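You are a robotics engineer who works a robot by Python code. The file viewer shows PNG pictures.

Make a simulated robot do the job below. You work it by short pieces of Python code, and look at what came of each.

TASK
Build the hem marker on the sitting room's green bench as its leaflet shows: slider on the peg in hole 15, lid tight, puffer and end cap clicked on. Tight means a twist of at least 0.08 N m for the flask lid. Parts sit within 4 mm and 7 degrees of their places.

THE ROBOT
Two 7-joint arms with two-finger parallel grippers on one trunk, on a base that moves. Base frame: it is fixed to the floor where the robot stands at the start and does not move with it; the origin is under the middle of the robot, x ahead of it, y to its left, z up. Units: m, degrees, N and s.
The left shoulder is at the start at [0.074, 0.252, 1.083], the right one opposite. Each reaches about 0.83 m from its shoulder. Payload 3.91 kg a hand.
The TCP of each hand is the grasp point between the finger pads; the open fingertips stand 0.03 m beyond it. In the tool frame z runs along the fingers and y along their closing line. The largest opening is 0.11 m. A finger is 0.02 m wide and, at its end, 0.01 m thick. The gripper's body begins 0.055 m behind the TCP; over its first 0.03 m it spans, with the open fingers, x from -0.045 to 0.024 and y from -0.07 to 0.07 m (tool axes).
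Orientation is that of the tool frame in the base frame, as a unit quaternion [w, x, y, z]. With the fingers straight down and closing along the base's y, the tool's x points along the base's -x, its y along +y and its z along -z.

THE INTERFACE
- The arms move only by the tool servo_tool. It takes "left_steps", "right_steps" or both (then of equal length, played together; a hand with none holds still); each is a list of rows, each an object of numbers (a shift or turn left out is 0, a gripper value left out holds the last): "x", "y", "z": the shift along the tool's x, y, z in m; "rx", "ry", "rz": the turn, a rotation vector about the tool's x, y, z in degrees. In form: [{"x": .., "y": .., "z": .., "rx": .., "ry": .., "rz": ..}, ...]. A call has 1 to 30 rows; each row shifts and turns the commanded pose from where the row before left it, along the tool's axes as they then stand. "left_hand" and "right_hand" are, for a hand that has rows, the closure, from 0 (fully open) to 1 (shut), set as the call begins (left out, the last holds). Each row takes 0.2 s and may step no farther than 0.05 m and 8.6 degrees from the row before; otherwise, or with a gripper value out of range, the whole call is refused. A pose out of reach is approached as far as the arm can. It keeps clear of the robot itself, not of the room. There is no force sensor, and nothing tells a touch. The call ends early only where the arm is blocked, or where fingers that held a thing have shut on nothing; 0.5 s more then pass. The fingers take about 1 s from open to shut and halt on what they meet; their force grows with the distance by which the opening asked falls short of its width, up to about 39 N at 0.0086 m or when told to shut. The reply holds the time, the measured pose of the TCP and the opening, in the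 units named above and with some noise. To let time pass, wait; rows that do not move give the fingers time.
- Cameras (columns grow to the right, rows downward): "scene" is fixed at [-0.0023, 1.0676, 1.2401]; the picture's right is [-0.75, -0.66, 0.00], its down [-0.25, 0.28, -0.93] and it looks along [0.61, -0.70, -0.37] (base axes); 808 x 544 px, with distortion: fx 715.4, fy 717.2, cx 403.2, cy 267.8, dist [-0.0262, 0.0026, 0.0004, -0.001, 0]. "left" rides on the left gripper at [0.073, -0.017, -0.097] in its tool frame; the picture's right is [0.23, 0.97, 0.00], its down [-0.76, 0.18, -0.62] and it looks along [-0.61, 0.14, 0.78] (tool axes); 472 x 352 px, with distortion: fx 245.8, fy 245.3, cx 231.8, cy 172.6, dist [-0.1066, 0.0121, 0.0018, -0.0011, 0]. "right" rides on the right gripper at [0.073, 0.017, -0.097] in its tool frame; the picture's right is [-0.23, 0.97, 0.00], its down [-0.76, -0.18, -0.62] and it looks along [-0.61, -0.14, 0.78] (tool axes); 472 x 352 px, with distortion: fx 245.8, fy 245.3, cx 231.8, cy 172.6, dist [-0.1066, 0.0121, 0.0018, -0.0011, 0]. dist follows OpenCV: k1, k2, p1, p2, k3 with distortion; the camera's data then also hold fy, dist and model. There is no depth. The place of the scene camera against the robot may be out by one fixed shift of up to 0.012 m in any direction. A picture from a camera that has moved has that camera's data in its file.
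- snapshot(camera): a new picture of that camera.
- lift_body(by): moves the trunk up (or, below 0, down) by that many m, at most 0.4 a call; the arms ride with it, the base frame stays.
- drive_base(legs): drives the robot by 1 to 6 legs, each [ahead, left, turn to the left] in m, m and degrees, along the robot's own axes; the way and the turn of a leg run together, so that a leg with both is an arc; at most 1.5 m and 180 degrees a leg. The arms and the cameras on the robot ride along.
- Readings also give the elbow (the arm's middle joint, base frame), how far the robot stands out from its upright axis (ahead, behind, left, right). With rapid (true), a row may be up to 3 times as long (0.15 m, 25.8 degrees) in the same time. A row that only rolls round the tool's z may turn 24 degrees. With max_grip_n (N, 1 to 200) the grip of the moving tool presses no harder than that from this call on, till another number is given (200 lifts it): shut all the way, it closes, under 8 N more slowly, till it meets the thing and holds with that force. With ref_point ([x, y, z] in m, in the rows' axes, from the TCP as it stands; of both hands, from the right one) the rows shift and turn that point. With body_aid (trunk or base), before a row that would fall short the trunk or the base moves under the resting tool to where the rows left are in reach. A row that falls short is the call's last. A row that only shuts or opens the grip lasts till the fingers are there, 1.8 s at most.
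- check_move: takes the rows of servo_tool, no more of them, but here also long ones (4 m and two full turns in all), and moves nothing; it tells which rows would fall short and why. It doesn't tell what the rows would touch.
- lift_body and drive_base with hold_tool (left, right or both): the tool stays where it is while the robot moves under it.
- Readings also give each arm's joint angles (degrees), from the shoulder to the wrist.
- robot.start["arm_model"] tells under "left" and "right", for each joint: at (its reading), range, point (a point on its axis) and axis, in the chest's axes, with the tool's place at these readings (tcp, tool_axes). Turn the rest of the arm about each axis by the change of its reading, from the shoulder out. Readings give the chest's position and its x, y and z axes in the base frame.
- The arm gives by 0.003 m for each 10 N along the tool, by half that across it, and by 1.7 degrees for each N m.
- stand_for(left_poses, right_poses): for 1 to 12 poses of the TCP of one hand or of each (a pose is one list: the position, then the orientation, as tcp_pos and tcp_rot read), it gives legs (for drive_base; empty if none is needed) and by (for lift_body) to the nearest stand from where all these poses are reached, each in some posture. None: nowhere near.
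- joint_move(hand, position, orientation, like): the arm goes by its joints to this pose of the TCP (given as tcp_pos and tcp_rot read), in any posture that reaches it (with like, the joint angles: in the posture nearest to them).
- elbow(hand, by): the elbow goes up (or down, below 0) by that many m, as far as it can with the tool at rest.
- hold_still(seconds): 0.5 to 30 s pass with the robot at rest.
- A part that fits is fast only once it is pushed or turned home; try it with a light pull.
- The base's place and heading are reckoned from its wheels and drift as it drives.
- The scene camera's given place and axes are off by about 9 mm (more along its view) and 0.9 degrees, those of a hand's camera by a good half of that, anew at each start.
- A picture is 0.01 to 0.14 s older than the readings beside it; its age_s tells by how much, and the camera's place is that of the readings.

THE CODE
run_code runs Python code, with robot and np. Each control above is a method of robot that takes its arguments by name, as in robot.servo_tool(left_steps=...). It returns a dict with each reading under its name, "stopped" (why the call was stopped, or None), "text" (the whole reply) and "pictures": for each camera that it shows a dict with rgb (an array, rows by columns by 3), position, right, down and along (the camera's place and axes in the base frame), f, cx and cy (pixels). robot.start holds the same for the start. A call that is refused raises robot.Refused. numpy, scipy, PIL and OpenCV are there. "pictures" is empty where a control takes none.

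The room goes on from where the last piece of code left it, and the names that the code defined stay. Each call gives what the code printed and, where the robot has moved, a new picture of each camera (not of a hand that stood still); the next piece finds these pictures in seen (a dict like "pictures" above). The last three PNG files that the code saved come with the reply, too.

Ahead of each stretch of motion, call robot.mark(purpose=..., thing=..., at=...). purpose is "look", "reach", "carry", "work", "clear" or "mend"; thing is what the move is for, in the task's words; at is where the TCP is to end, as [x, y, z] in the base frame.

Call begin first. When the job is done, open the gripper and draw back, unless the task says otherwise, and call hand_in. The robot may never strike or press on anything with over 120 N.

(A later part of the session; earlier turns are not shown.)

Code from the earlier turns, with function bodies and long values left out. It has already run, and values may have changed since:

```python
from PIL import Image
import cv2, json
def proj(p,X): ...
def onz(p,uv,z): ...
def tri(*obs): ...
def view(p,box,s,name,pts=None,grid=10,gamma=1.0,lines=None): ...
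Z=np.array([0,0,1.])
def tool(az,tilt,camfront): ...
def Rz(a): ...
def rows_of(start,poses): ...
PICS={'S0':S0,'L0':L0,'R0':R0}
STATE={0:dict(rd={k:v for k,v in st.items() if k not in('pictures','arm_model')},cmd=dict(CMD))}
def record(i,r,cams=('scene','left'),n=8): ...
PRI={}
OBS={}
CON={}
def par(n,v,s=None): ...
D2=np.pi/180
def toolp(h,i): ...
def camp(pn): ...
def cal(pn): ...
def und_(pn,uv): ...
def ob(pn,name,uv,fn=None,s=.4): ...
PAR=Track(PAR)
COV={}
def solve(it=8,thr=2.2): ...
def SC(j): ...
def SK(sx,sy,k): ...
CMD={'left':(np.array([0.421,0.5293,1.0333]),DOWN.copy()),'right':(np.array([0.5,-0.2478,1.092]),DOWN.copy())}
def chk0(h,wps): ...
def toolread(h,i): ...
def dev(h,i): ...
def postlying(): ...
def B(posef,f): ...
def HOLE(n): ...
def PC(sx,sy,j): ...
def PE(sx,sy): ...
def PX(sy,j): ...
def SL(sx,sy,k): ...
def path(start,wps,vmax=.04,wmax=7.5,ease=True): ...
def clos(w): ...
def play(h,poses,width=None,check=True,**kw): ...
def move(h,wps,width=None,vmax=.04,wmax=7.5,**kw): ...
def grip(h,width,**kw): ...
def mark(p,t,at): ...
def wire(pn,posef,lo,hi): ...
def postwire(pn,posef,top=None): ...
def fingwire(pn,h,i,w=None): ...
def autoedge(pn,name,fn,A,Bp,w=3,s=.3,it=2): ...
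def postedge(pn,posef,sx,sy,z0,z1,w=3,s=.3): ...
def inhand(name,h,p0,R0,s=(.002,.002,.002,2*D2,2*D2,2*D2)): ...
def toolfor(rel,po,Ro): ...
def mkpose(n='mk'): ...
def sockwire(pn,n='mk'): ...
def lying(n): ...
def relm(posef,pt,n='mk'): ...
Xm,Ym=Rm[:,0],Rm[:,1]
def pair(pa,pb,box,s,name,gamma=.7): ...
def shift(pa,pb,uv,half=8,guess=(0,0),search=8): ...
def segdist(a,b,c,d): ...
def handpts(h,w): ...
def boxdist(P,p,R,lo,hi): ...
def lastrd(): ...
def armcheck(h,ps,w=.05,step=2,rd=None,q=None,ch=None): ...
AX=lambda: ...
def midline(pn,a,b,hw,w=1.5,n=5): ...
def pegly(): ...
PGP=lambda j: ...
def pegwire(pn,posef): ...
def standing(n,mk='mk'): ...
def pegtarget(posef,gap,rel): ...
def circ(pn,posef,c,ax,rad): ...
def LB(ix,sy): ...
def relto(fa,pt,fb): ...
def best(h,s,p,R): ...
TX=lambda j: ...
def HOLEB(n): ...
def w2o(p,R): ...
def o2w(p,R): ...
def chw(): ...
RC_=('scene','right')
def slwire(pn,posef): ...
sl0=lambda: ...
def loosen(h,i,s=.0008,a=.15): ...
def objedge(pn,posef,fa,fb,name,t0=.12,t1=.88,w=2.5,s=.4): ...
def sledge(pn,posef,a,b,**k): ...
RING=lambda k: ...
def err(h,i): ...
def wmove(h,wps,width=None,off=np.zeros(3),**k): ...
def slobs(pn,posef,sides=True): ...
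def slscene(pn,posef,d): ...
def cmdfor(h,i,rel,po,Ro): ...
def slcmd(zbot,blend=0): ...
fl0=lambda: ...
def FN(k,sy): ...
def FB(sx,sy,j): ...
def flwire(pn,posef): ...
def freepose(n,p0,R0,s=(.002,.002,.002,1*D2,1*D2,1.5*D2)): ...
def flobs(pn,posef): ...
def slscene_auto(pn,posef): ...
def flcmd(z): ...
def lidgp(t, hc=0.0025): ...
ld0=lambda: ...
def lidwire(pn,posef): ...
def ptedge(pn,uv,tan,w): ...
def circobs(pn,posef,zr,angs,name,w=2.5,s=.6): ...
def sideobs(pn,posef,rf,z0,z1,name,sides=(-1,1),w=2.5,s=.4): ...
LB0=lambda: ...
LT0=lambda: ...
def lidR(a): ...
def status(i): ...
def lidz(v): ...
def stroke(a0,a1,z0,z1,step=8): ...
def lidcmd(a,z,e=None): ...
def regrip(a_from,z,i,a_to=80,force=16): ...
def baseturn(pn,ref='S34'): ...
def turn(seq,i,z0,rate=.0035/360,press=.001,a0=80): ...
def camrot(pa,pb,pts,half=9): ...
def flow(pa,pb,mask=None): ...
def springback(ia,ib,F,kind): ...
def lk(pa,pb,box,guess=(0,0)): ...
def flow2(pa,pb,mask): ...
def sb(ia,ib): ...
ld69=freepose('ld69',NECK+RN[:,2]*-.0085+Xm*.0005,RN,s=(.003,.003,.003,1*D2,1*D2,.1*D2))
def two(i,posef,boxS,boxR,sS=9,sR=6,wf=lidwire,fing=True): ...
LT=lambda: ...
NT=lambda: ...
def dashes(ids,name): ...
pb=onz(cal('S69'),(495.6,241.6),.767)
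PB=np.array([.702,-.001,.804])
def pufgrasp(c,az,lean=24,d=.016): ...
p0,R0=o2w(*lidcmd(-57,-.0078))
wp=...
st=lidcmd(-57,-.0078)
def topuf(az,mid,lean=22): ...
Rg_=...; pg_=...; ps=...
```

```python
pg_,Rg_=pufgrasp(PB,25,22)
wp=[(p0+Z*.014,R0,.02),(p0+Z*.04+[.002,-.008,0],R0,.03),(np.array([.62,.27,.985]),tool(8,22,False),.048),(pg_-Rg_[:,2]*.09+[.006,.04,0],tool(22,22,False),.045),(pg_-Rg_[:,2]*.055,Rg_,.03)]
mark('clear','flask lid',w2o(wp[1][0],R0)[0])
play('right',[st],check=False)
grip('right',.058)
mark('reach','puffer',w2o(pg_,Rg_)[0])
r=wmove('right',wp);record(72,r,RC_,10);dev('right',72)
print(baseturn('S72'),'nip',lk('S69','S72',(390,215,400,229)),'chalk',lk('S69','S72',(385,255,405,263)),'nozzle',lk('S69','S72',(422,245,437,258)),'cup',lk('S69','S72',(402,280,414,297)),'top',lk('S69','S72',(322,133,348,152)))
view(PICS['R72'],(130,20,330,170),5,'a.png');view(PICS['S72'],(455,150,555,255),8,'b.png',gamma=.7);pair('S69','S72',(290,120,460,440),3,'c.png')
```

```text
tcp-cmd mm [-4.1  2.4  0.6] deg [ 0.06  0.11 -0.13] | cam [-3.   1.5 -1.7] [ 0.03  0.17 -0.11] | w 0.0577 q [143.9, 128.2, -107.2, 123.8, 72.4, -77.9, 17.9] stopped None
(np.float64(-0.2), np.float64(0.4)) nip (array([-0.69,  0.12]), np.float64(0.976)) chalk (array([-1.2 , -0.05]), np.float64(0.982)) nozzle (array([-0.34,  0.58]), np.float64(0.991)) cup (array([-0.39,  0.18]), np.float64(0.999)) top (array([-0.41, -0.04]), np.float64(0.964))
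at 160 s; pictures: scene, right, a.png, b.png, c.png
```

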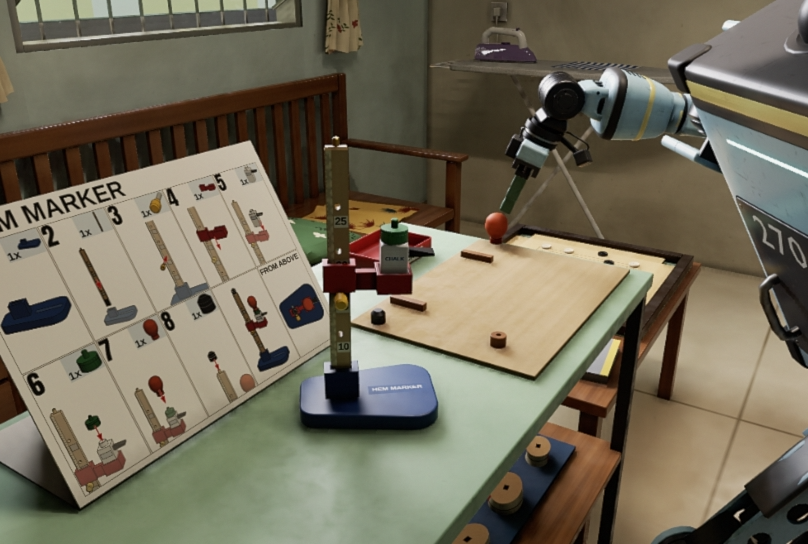

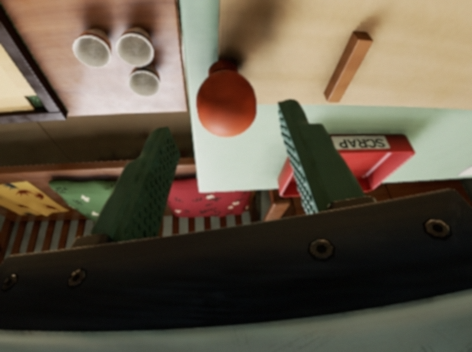

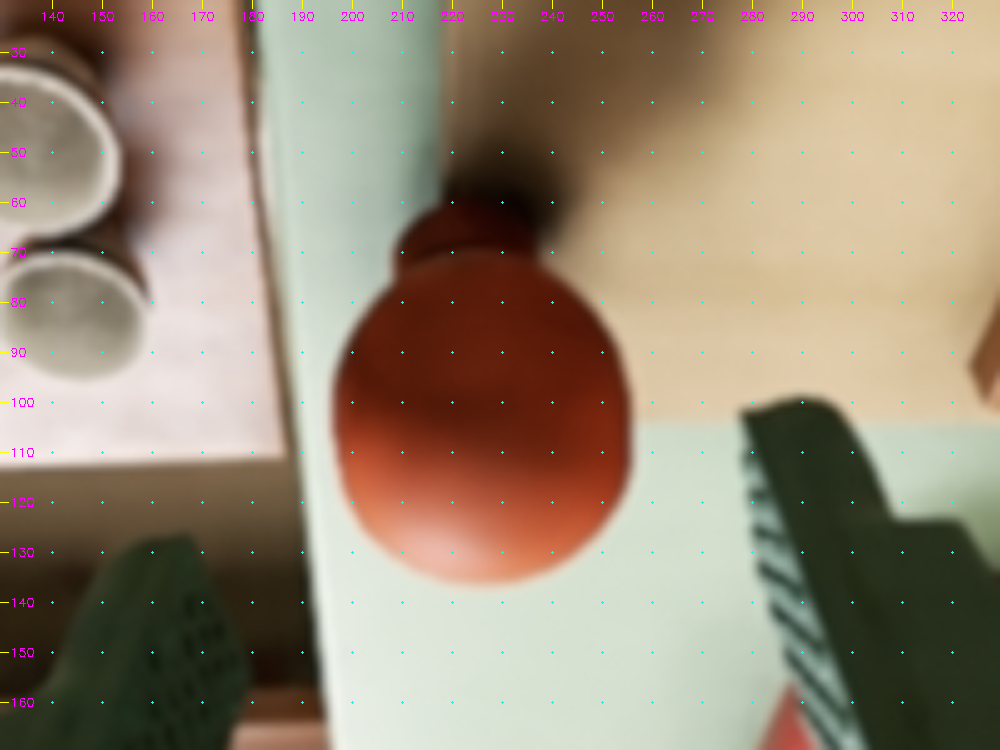

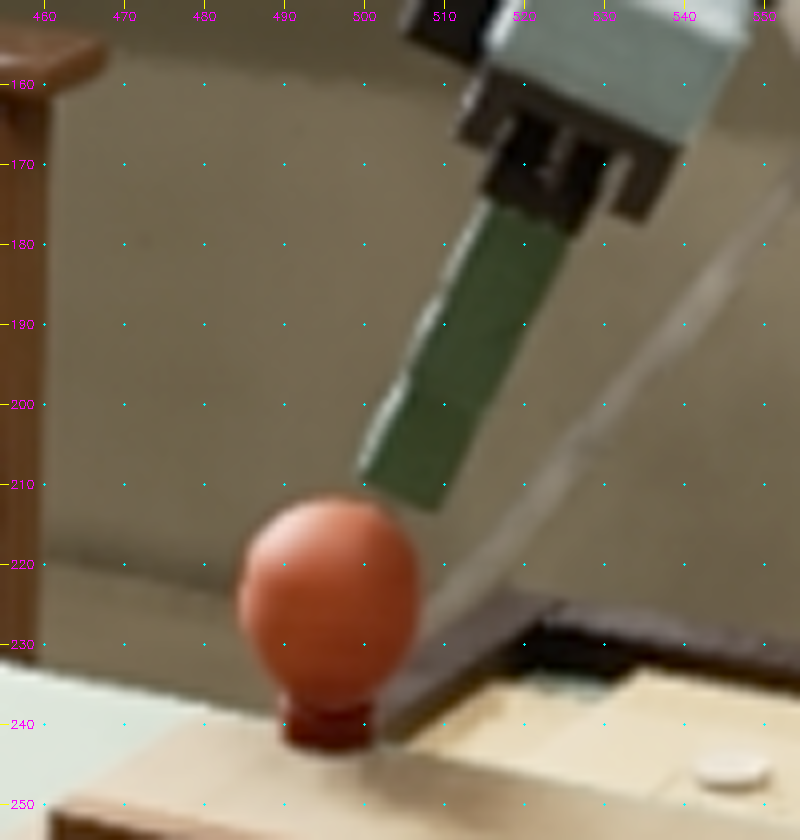

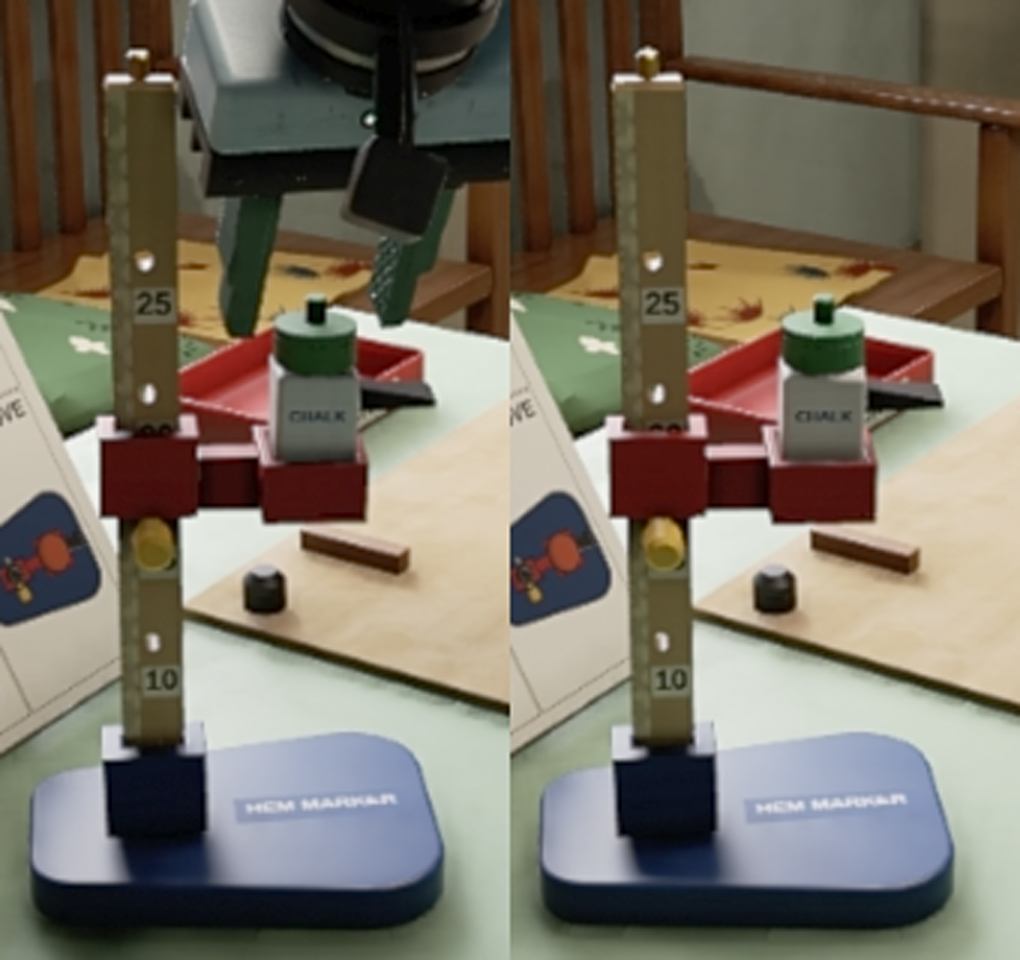

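```python
loosen('right',72,.001,.15)
par('pf',[.0207,.025,.034,.0103,.009],[.002,.003,.003,.001,.003])  # a, b, centre height, collar radius, collar height
pf0=freepose('pf0',[.7034,-.003,.767],np.eye(3),s=(.01,.01,.001,.1*D2,.1*D2,.01*D2))
def ellsil(pn,posef,angs):
    p,R=posef();d=PAR['pf'];S=np.array([d[0],d[0],d[1]]);c=p+R[:,2]*d[2];o=R.T@(camp(pn)[0]-c)/S;n=np.linalg.norm(o);w=o/n
    up=Z-w*(Z@w);up/=np.linalg.norm(up);sd=np.cross(up,w);a=np.radians(angs)[:,None]
    return c+((w/n+np.sqrt(1-1/n**2)*(np.cos(a)*up+np.sin(a)*sd))*S)@R.T
EPT={}
def ellobs(pn,posef,angs,w=3,s=.6):
    c=cal(pn);angs=np.array(angs,float);U=proj(c,ellsil(pn,posef,angs));V=proj(c,ellsil(pn,posef,angs+1))
    q=np.array([ptedge(pn,u,v-u,w) for u,v in zip(U,V)]);n=np.c_[und_(pn,q),np.ones(len(q))];EPT[pn]=q;f=PICS[pn]['f']
    def res():
        p,R=posef();d=PAR['pf'];S=np.array([d[0],d[0],d[1]]);cp,cR=camp(pn);o=R.T@(cp-p-R[:,2]*d[2])/S;D=(n@cR.T@R)/S;D/=np.linalg.norm(D,axis=1)[:,None]
        return (np.linalg.norm(np.cross(D,o),axis=1)-1)/np.linalg.norm(o)*f/s
    CON['ell'+pn]=res
def pufwire(pn,posef):
    d=PAR['pf'];return [proj(cal(pn),ellsil(pn,posef,np.arange(0,361,6.)))]+circ(pn,posef,[0,0,0],2,d[3])+circ(pn,posef,[0,0,d[4]],2,d[3])
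def two(i,posef,boxS,boxR,sS=9,sR=6,wf=lidwire,fing=True,extra=None,gamma=.7):
    for pn,bx,s,nm in[(f'S{i}',boxS,sS,'a.png'),(f'R{i}',boxR,sR,'b.png')]:
        pts=[np.reshape(OBS[k][4],(-1,2)) for k in OBS if k[0]==pn]+([EPT[pn]] if pn in EPT else [])
        view(PICS[pn],bx,s,nm,lines=wf(pn,posef)+(fingwire(pn,'right',i) if fing else [])+(extra(pn) if extra else []),gamma=gamma,pts=np.vstack(pts) if pts else None)
c_,e_=tri((cal('S72'),(496,225)),(cal('R72'),(226,103)));print(c_,e_)
PAR['pf0'][:2]=c_[:2]-[.7034,-.003]
two(72,pf0,(465,165,545,250),(150,40,310,170))
```

```text
[0.7019 0.0015 0.8018] [0.0005, 0.0005]
at 160 s; pictures: a.png, b.png
```

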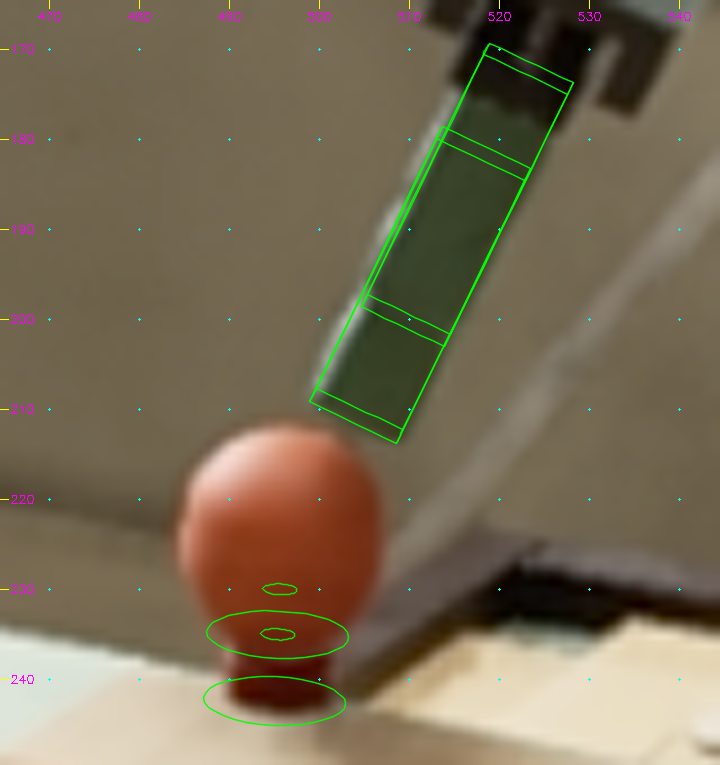

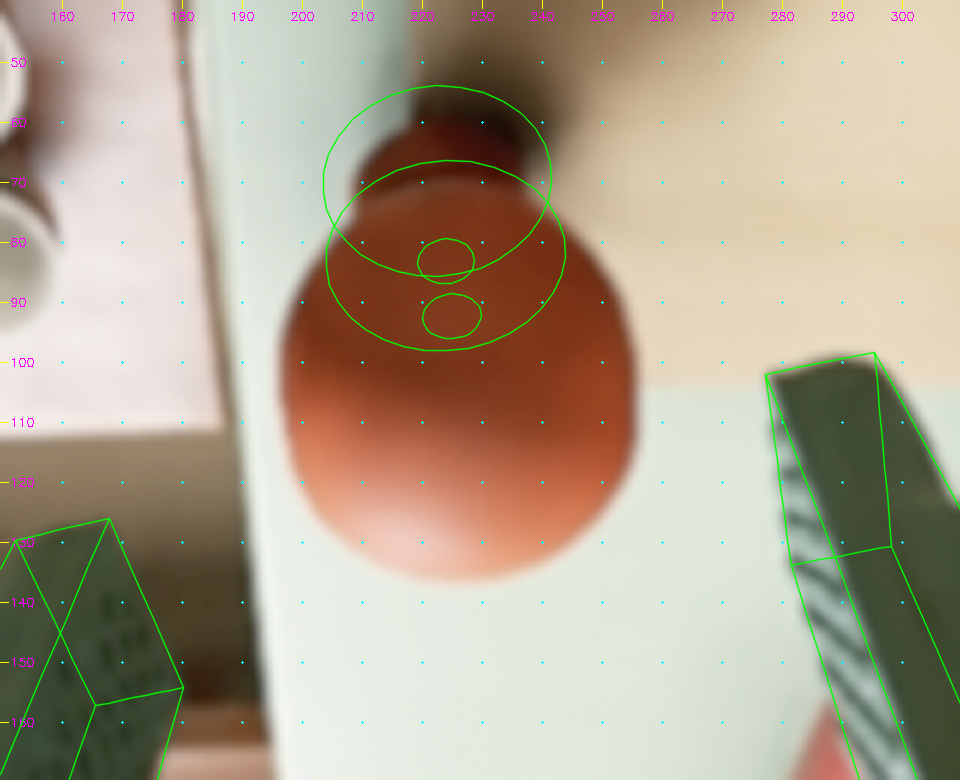

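```python
par('pf',[.0207,.0215,.0375,.0105,.010],[.002,.003,.003,.001,.003])
def fingobs(i,s=1,edges=(-1,1),tip=True,w=2):
    # outer face of finger s seen from the scene camera
    pn=f'S{i}';y=s*(STATE[i]['rd']['right_grip_width']/2+.005);tp=lambda:toolp('right',i)
    for e in edges: objedge(pn,tp,lambda e=e:[e*.0098,y,.002],lambda e=e:[e*.0098,y,.028],f'fe{s}{e}',w=w)
    if tip: objedge(pn,tp,lambda:[-.008,y,.0298],lambda:[.008,y,.0298],f'ft{s}',w=w)
CB=lambda:(0,PAR['pf'][3])
for it in range(2):
    ellobs('S72',pf0,np.arange(-100,101,20),2,.5);ellobs('R72',pf0,np.arange(-100,101,20),4,.8)
    circobs('S72',pf0,CB,[-45,-20,0,20,45],'cb',2);sideobs('S72',pf0,lambda:PAR['pf'][3],.001,.006,'cs',w=1.5,s=.6)
    circobs('R72',pf0,CB,[35,55,75],'cb',2.5)
    fingobs(72,1)
    solve(thr=3.2)
print(PAR['pf'],COV['pf'],pf0()[0],PAR['nright72'],relto(pf0,[0,0,PAR['pf'][2]],lambda:toolp('right',72))[0])
two(72,pf0,(465,165,545,250),(150,40,310,170),wf=pufwire)
```

```text
chi2 324.0 n 892
chi2 336.3 n 892
  big ('S72', 'ft1') (np.float64(3.6), np.float64(0.74))
[0.0206 0.0219 0.0365 0.0107 0.01  ] [0.0003 0.0015 0.0013 0.0003 0.003 ] [0.7014 0.0013 0.7675] [-0.0002  0.0002 -0.0016  0.0006 -0.001  -0.0007] [-0.0037 -0.0011  0.0701]
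at 160 s; pictures: a.png, b.png
```

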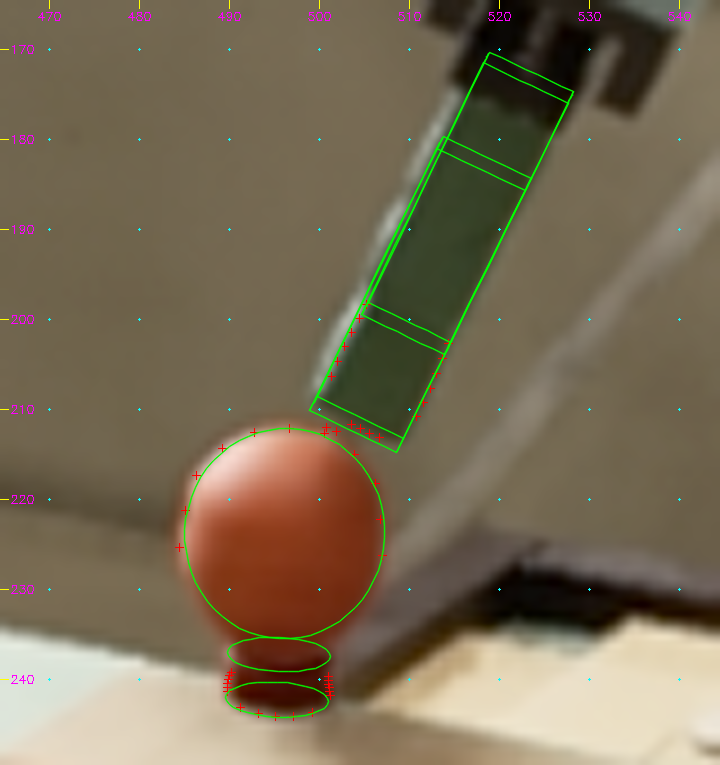

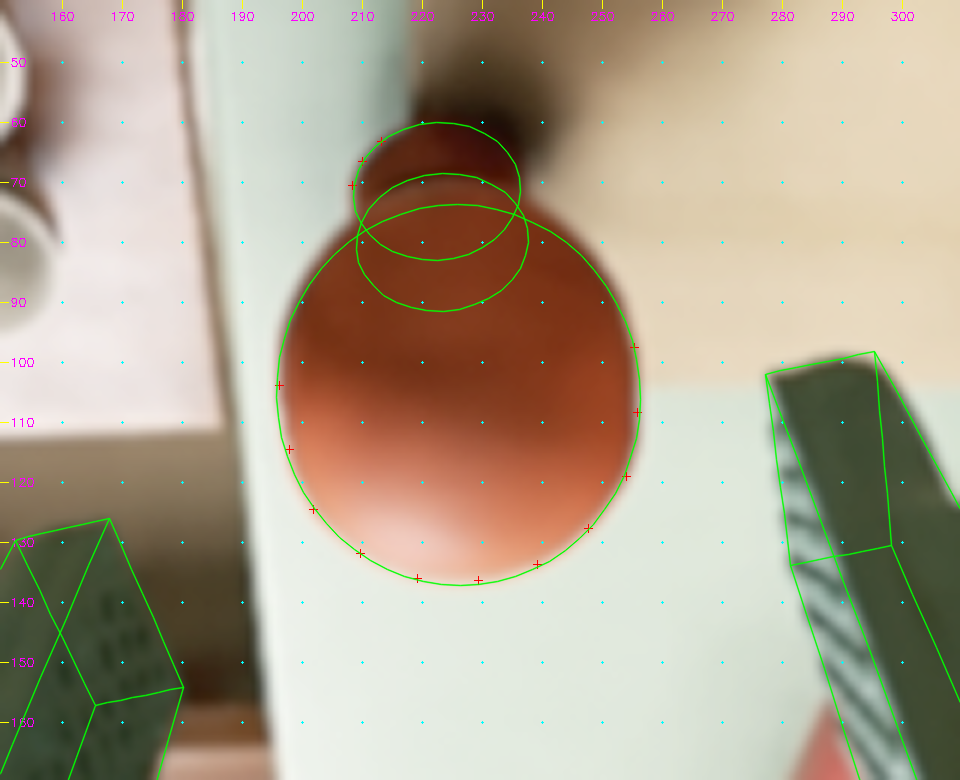

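```python
OBS.pop(('S72','ft1'));solve(thr=3.2)
cen=relto(pf0,[0,0,.0355],lambda:toolp('right',72))[0];print(cen,PAR['nright72'])
p,R=toolp('right',72);CMD['right']=w2o(p,R)
R1=tool(25,22,False);c_=p+R@cen;p1=c_-R1[:,2]*.016
mark('reach','puffer',w2o(p1,R1)[0])
r=wmove('right',[(p1-R1[:,2]*.028,R1,.02),(p1,R1,.015)]);record(73,r,RC_,10);dev('right',73);loosen('right',73,.001,.15)
ellobs('R73',pf0,np.arange(-80,81,20),4,.8);solve(thr=3.2)
print(relto(pf0,[0,0,.0355],lambda:toolp('right',73))[0],PAR['pf'])
two(73,pf0,(465,175,545,255),(140,50,320,220),wf=pufwire,sR=5)
```

```text
chi2 319.2 n 890
[-0.0039 -0.0013  0.0732] [-0.0007 -0.0006 -0.0001 -0.0001 -0.0003 -0.0002]
tcp-cmd mm [ 1.6 -1.9 -0.5] deg [ 0.04  0.22 -0.16] | cam [ 2.6 -2.5 -1.6] [ 0.02  0.24 -0.16] | w 0.0577 q [144.7, 124.2, -117.6, 117.4, 68.1, -68.6, 18.6] stopped None
chi2 334.5 n 892
  big ellR73 (np.float64(3.9), '')
[0.0021 0.003  0.0156] [0.0209 0.0215 0.0369 0.0108 0.01  ]
at 162 s; pictures: scene, right, a.png, b.png
```

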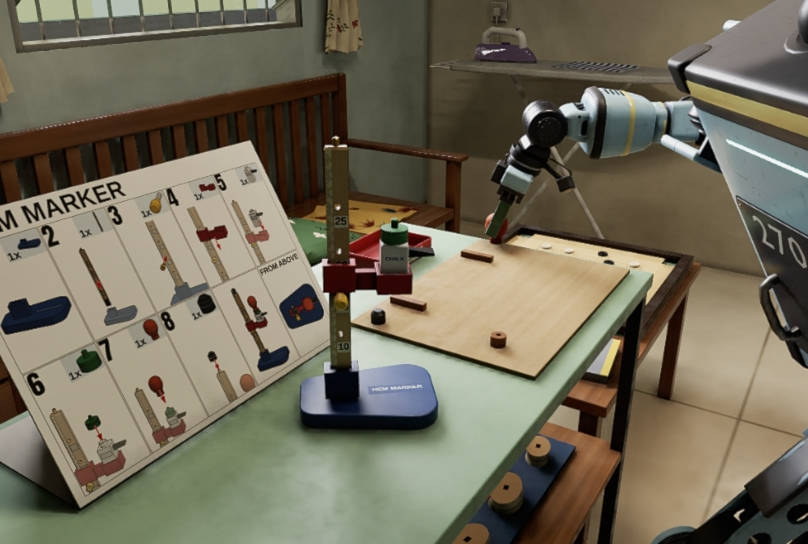

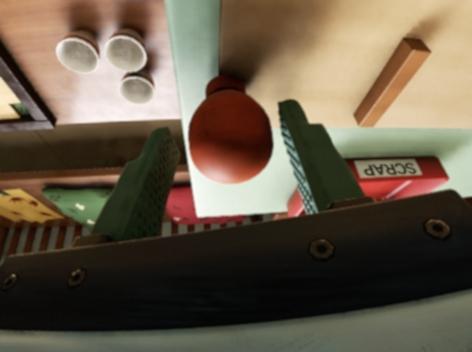

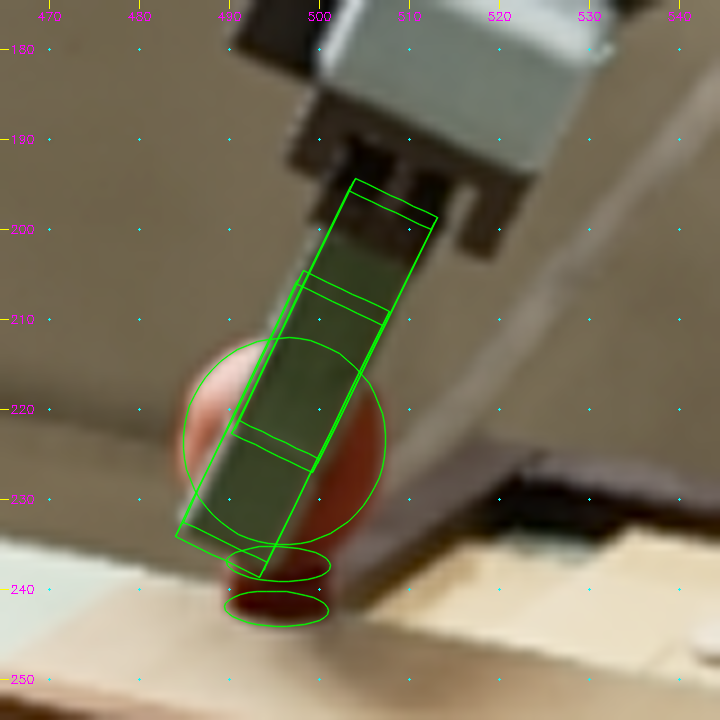

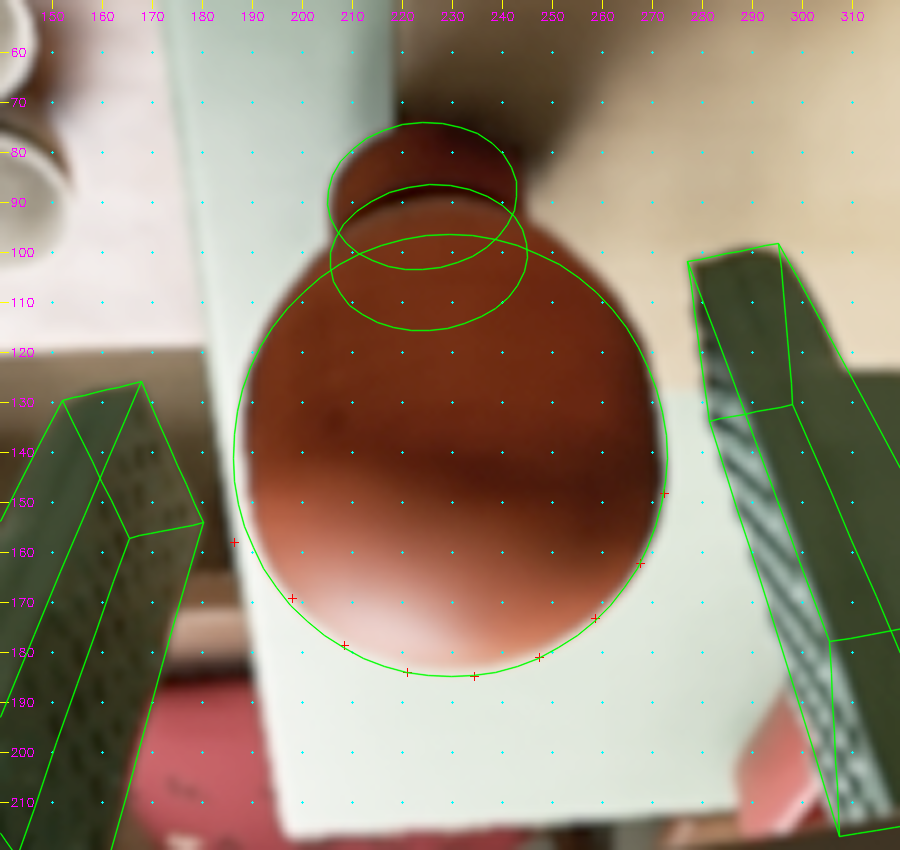

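```python
ellobs('R73',pf0,np.r_[np.arange(-100,61,20)],2.5,.8);circobs('R73',pf0,CB,[-75,-55,35,55,75],'cb',2.5);solve(thr=3.2)
cen=relto(pf0,[0,0,.0355],lambda:toolp('right',73))[0];print(cen,PAR['pf'],EPT['R73'])
p,R=CMD['right']
play('right',[(p+R@[cen[0],cen[1],0],R)],check=False)
r=play('right',[CMD['right']],0.0,check=False,max_grip_n=7);record(74,r,RC_,10);dev('right',74);loosen('right',74,.001,.15)
print(relto(pf0,[0,0,.0355],lambda:toolp('right',74))[0])
two(74,pf0,(465,175,545,255),(140,50,320,220),wf=pufwire,sR=5)
```

```text
chi2 330.0 n 897
[0.0015 0.0031 0.0162] [0.0207 0.0207 0.0371 0.011  0.01  ] [[270.9118 129.0924]
 [272.7463 144.2882]
 [269.1293 159.1378]
 [260.2416 171.2897]
 [248.0186 179.4356]
 [234.0808 183.1069]
 [219.7033 182.3342]
 [206.2778 176.6376]
 [195.5666 166.4354]]
tcp-cmd mm [ 1.7 -1.   2. ] deg [ 0.06  0.11 -0.17] | cam [ 1.8 -0.6 -0.7] [ 0.03  0.27 -0.22] | w 0.0408 q [144.5, 124.3, -117.7, 118.2, 67.8, -68.6, 19.4] stopped None
[-0.0001 -0.0017  0.0161]
at 164 s; pictures: scene, right, a.png, b.png
```

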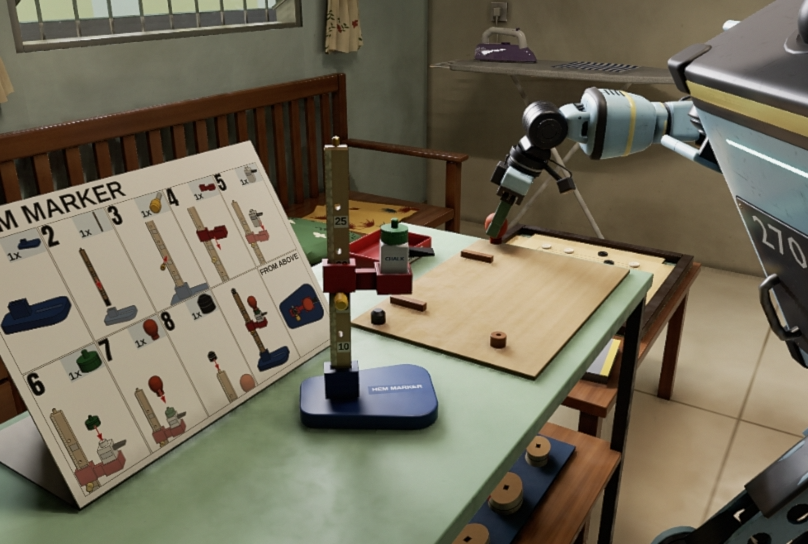

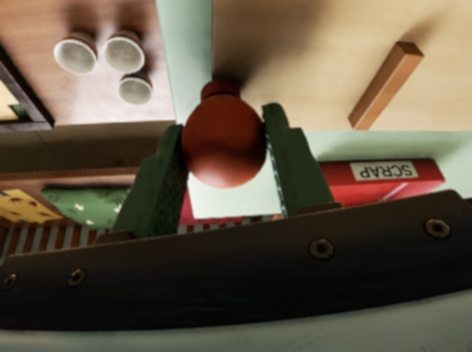

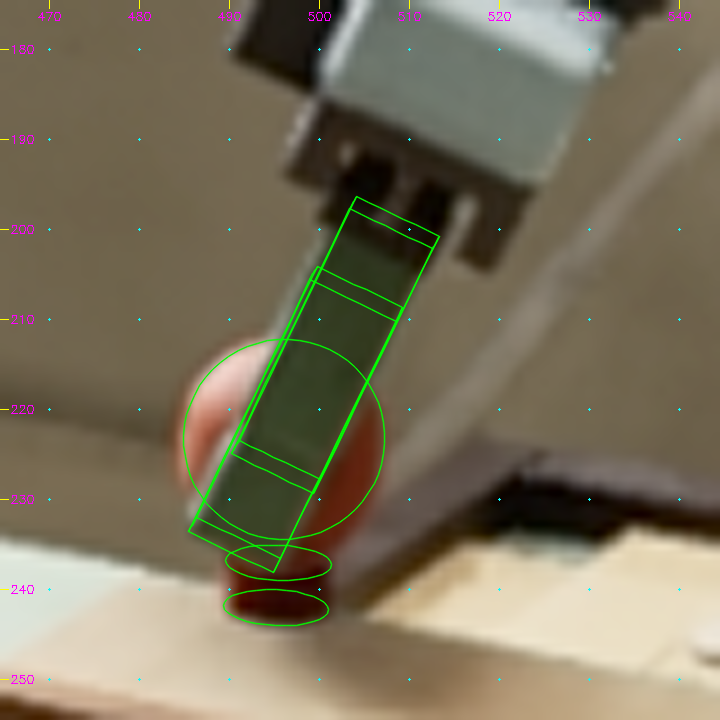

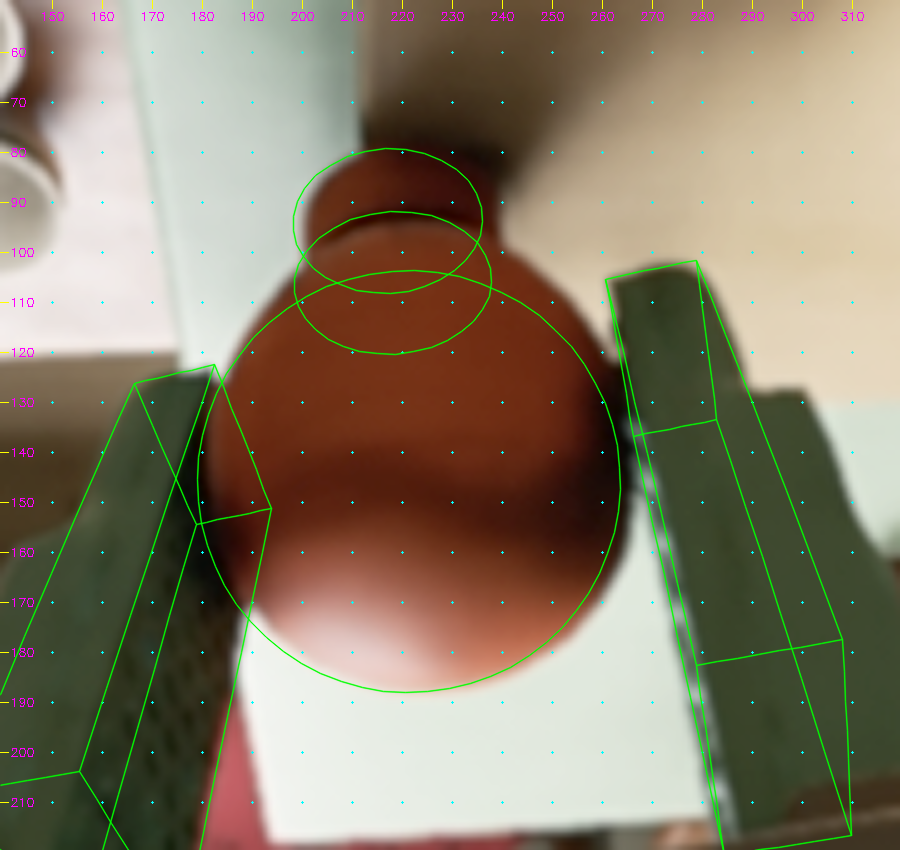

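```python
a_,b_=relto(pf0,[0,0,0],lambda:toolp('right',74));b_=b_@Rz(25);a_=a_+[0,.0017,0];print(a_,b_)
pfrel,pfat=inhand('pfh','right',a_,b_,(.001,.001,.001,1.5*D2,1.5*D2,1.5*D2))
LIDTOP=ld69()[0]+ld69()[1][:,2]*PAR['ld'][1]-Xm*.0007;RL=ld69()[1]@Rz(180)
pt_,Rt_=toolfor(pfrel(),LIDTOP+RL[:,2]*(.0095+.016),RL);print(pt_)
p0,R0=o2w(*CMD['right'])
wp=[(p0+Z*.03,R0,.025),(p0+[-.015,.04,.10],R0,.045),(np.array([.615,.28,1.045]),tool(38,22,False),.048),(pt_+Z*.022+[.012,-.04,0],Rt_,.042),(pt_,Rt_,.02)]
ps=path(CMD['right'],[w2o(w[0],w[1])+tuple(w[2:]) for w in wp]);print(len(ps))
armcheck('right',[o2w(*x) for x in ps],.041,3,ch=chw())
t=robot.check_move(right_steps=rows_of(CMD['right'],ps))['text'];print(t)
if 'every row is in reach' in t:
    play('right',[CMD['right']],0.0,check=False,max_grip_n=30)
    mark('carry','puffer',w2o(*toolfor(pfrel(),LIDTOP,RL))[0])
    r=play('right',ps);record(75,r,RC_,12);dev('right',75);loosen('right',75,.001,.15)
    ld75=freepose('ld75',ld69()[0]-Xm*.0007,ld69()[1],s=(.003,.003,.0007,1*D2,1*D2,.1*D2))
    two(75,pfat(75),(350,130,440,255),(160,20,290,200),wf=pufwire,sS=7,sR=5,extra=lambda pn:lidwire(pn,ld75))
```

```text
[ 0.0131 -0.0001  0.0491] [[-0.9281  0.0037 -0.3722]
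 [ 0.0032  1.      0.002 ]
 [ 0.3722  0.0006 -0.9281]]
[0.4825 0.5192 1.0575]
19
0 [0.694 0.001 0.828] [ 144  125 -116  119   68  -70   19] 0.0 elb [ 0.39 -0.22  1.01] fore-post 0.609 hand-post 0.522 low 0.797
3 [0.676 0.049 0.925] [ 146  118 -102  128   76  -86   29] 0.0 elb [ 0.42 -0.21  1.02] fore-post 0.559 hand-post 0.470 low 0.894
6 [0.649 0.161 1.   ] [150  98 -97 131  85 -94  46] 0.0 elb [ 0.51 -0.16  1.07] fore-post 0.461 hand-post 0.356 low 0.968
9 [0.614 0.283 1.046] [151  75 -96 126  91 -92  58] 0.0 elb [ 0.58 -0.06  1.14] fore-post 0.363 hand-post 0.234 low 1.014
12 [0.548 0.394 1.069] [150  53 -94 121  94 -89  69] 0.0 elb [0.6  0.05 1.19] fore-post 0.286 hand-post 0.130 low 1.038
15 [0.494 0.481 1.079] [149  36 -93 112  93 -87  74] 0.0 elb [0.58 0.15 1.22] fore-post 0.245 hand-post 0.059 low 1.048
18 [0.483 0.519 1.057] [146  30 -95 107  91 -85  76] 0.0 elb [0.57 0.19 1.21] fore-post 0.213 hand-post 0.041 low 1.026
every row is in reach
tcp-cmd mm [ 2.6 -0.6 -0.3] deg [-0.28 -0.13  0.01] | cam [ 3.8 -2.  -1.3] [-0.21  0.05  0.04] | w 0.0397 q [144.1, 30.1, -92.0, 106.9, 89.2, -87.1, 74.9] stopped None
at 168 s; pictures: scene, right, a.png, b.png
```

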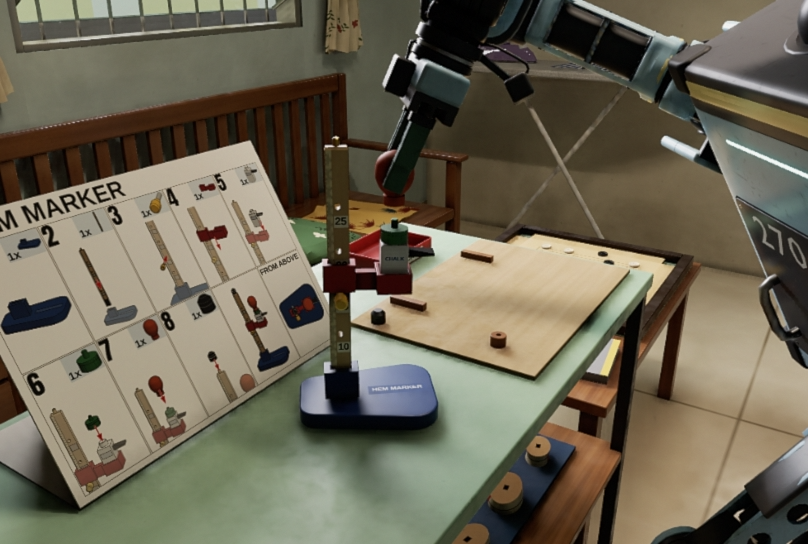

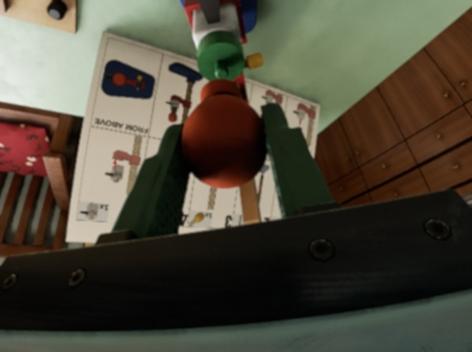

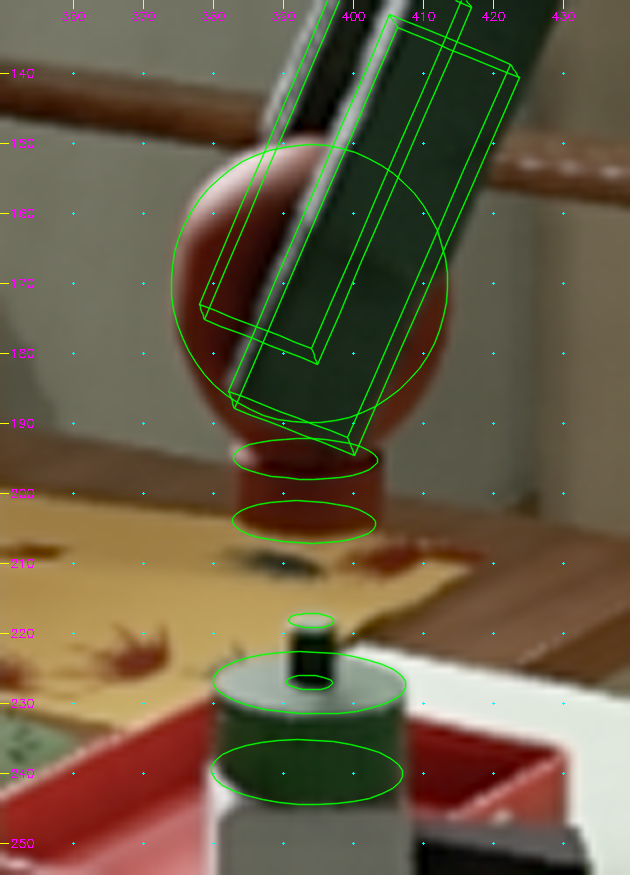

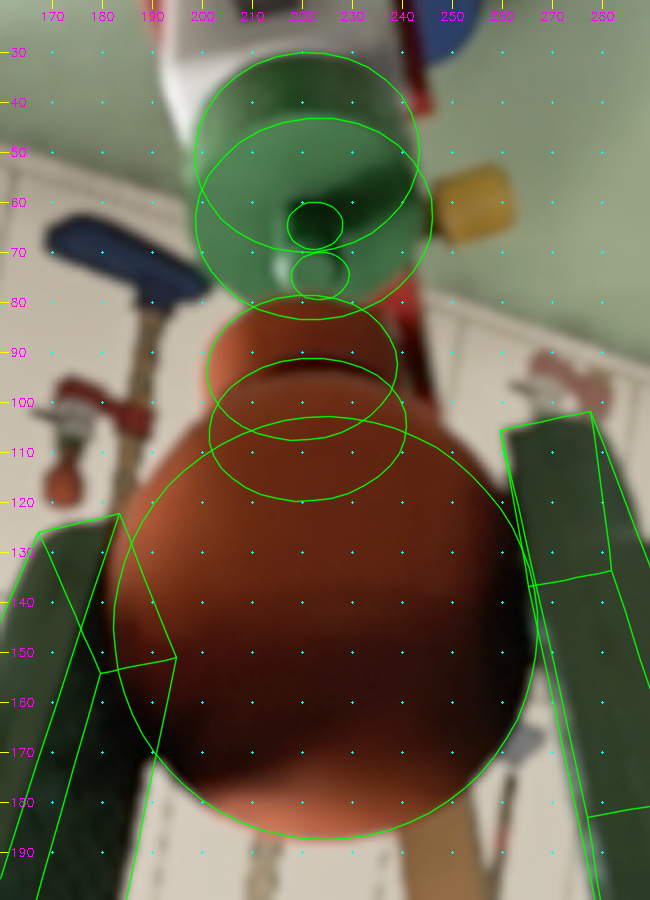

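```python
print('in hand moved',lk('R74','R75',(200,165,250,192)),lk('R74','R75',(205,88,236,100)))
view(PICS['R75'],(188,25,256,110),12,'c.png',grid=5,gamma=.7)
P=pfat(75)
for it in range(2):
    ellobs('S75',P,[-100,-85,-70,-55,-40,-25,-10,100],2.5,.5)
    sideobs('S75',P,lambda:PAR['pf'][3],.001,.008,'cs',w=2,s=.3);circobs('S75',P,CB,[-50,-25,0,25,50],'cb',2,.4)
    ellobs('R75',P,[-60,-45,-30,0,15,30,45],2.5,.6);ellobs('R74',pfat(74),[-60,-45,-30,-15,0,15,30,45],2.5,.8)
    circobs('R75',P,CB,[-40,-20,0,20,40,60,80],'cb',2.5,.5);circobs('R74',pfat(74),CB,[-80,-60,40,60,80],'cb',2.5,.6)
    sideobs('S75',ld75,lambda:PAR['ld'][2],.0165,.0225,'ns',w=1.5,s=.3)
    circobs('S75',ld75,LT,[-50,-25,0,25,50],'lt',2);circobs('S75',ld75,NT,[0],'nt',1.5)
    sideobs('S75',ld75,lambda:PAR['ld'][0],.005,.012,'ls',sides=(1,),w=2)
    circobs('R75',ld75,LT,[-40,-20,0,20,40,70,90,110],'lt',3);circobs('R75',ld75,lambda:(0,PAR['ld'][0]),[-30,0,30,60],'lb',3)
    solve(thr=3.2)
print(PAR['pf'],PAR['pfh'],PAR['nright75'])
def pufoff(i,ld):
    a,b=relto(pfat(i),[0,0,0],ld);print('puffer bottom rel lid top mm',np.round((a-[0,0,PAR['ld'][1]])*1000,2),'tilt',np.round(np.degrees(b[:2,2]),2))
pufoff(75,ld75);print(relm(ld75,np.zeros(3)))
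two(75,pfat(75),(350,130,440,255),(160,20,290,200),wf=pufwire,sS=7,sR=5,extra=lambda pn:lidwire(pn,ld75))
```

```text
in hand moved (array([5.81, 1.63]), np.float64(0.805)) (array([2.32, 0.37]), np.float64(0.819))
chi2 408.6 n 948
  big ('S75', 'cb-25') [6.]
  big ellS75 (np.float64(3.8), '')
chi2 371.8 n 948
  big ('S75', 'cs-1') (np.float64(3.3), np.float64(0.36))
  big ellS75 (np.float64(3.7), '')
[0.0207 0.0205 0.0372 0.0111 0.01  ] [ 0.0003  0.0001 -0.0007 -0.0029 -0.0002  0.0011] [-0.0005 -0.0001  0.0003  0.0001 -0.     -0.    ]
puffer bottom rel lid top mm [-1.01  2.07 26.14] tilt [-1.16 -0.29]
(array([ 62.86,  -0.75, 152.94]), array([-0.42,  2.9 ,  0.01]))
at 168 s; pictures: c.png, a.png, b.png
```

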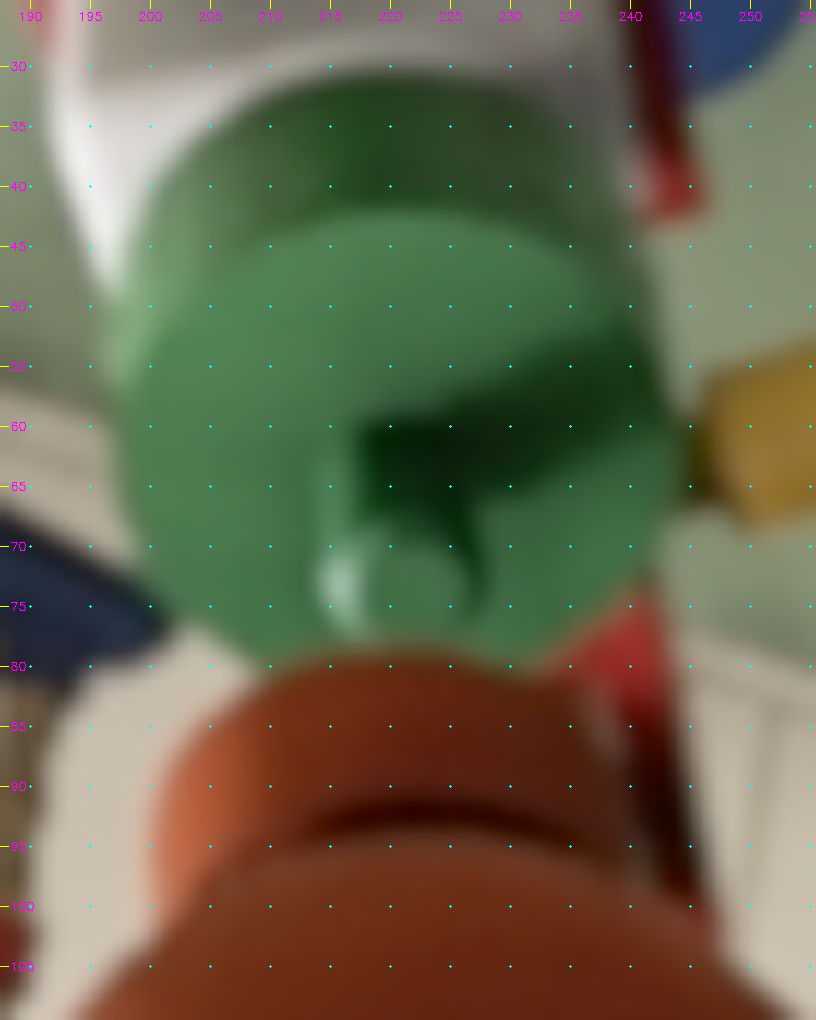

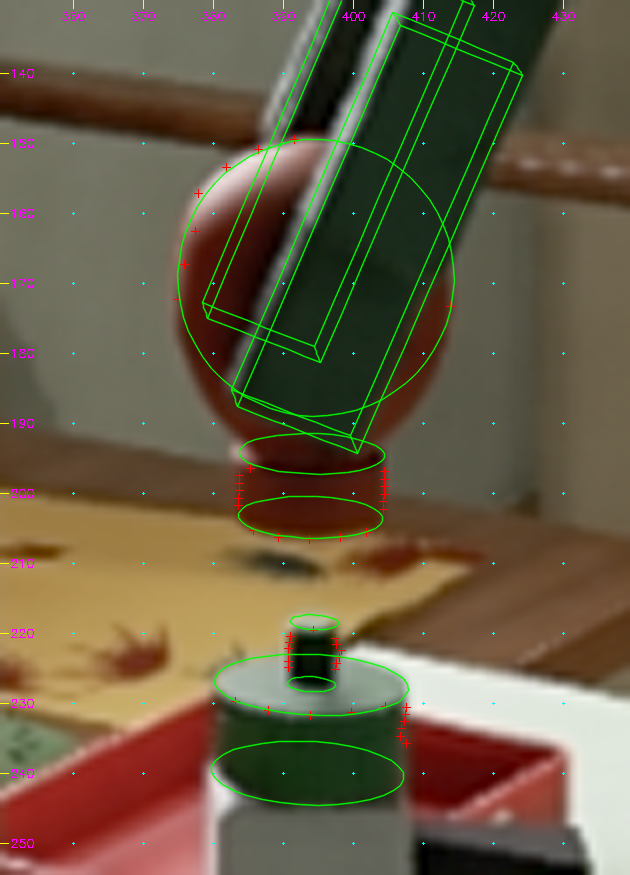

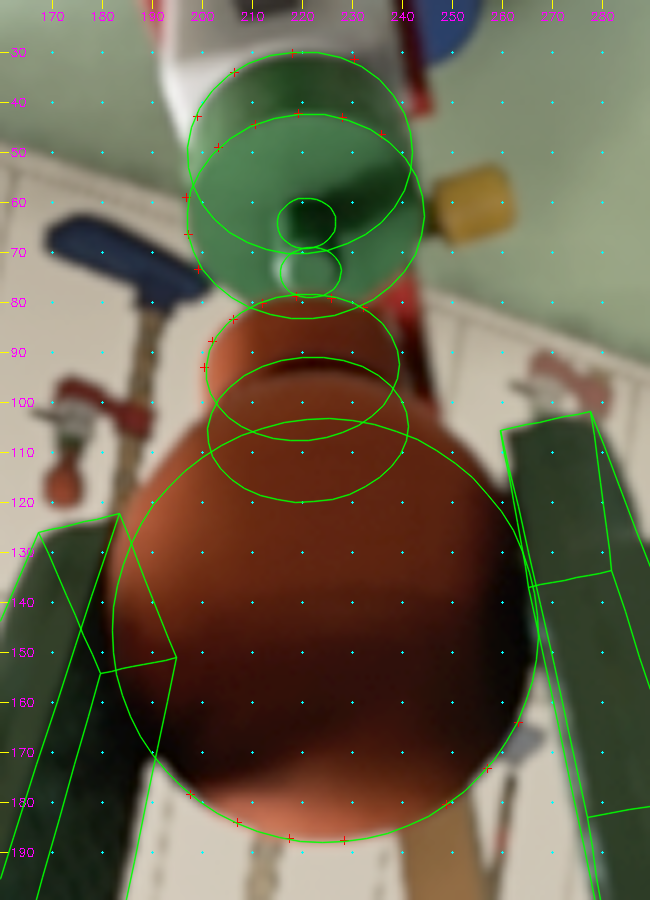

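```python
PRI['ld75'][1][3:5]=.5*D2
ob('R75','nip',(221.2,73.3),B(ld75,lambda:[0,0,PAR['ld'][3]-.0004]),.5)
solve(thr=4);pufoff(75,ld75);print(relm(ld75,np.zeros(3)))
def pufcmd(i,ld,z,dxy=(0,0)):
    p,R=ld();return cmdfor('right',i,pfrel(),p+R@[dxy[0],dxy[1],PAR['ld'][1]+z],R@Rz(180))
c1=pufcmd(75,ld75,.0125);print(rows_of(CMD['right'],[c1]))
r=play('right',[pufcmd(75,ld75,.018),c1],check=False);record(76,r,RC_,12);dev('right',76);loosen('right',76,.001,.15)
P=pfat(76)
for it in range(2):
    sideobs('S76',P,lambda:PAR['pf'][3],.001,.008,'cs',w=2,s=.3)
    circobs('R76',ld75,LT,[-40,-20,0,20,40,70,90],'lt',3);circobs('R76',ld75,lambda:(0,PAR['ld'][0]),[-30,0,30,60],'lb',3)
    circobs('R76',P,CB,[-70,-50,-30,30,50,70],'cb',2.5,.5)
    solve(thr=4)
pufoff(76,ld75)
two(76,pfat(76),(360,180,430,255),(180,35,265,125),wf=pufwire,sS=10,sR=8,extra=lambda pn:lidwire(pn,ld75))
x=np.hstack([PICS['S76']['rgb'][185:255,365:425],PICS['R76']['rgb'][40:110,190:255]]);Image.fromarray(cv2.resize((255*(x/255.)**.7).astype(np.uint8),None,fx=10,fy=10,interpolation=cv2.INTER_CUBIC)).save('c.png')
```

```text
chi2 374.7 n 950
puffer bottom rel lid top mm [-0.83  2.04 26.21] tilt [-0.64 -0.22]
(array([ 63.04,  -0.63, 152.86]), array([-0.33,  2.38,  0.  ]))
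[{'x': 0.006313962539168887, 'y': 0.001862064840357154, 'z': 0.012315717582260133, 'rx': -0.19186576415357554, 'ry': -0.6437031048974833, 'rz': 0.11243265231424686}]
tcp-cmd mm [ 3.7 -0.4 -0.5] deg [-0.21  0.3   0.1 ] | cam [ 3.8 -1.  -3.4] [-0.09  0.26  0.09] | w 0.0397 q [142.7, 30.4, -92.6, 108.5, 87.2, -85.7, 76.5] stopped None
chi2 409.0 n 971
chi2 404.0 n 971
puffer bottom rel lid top mm [-0.44  0.37 13.15] tilt [-0.37  0.04]
at 169 s; pictures: scene, right, a.png, b.png, c.png
```

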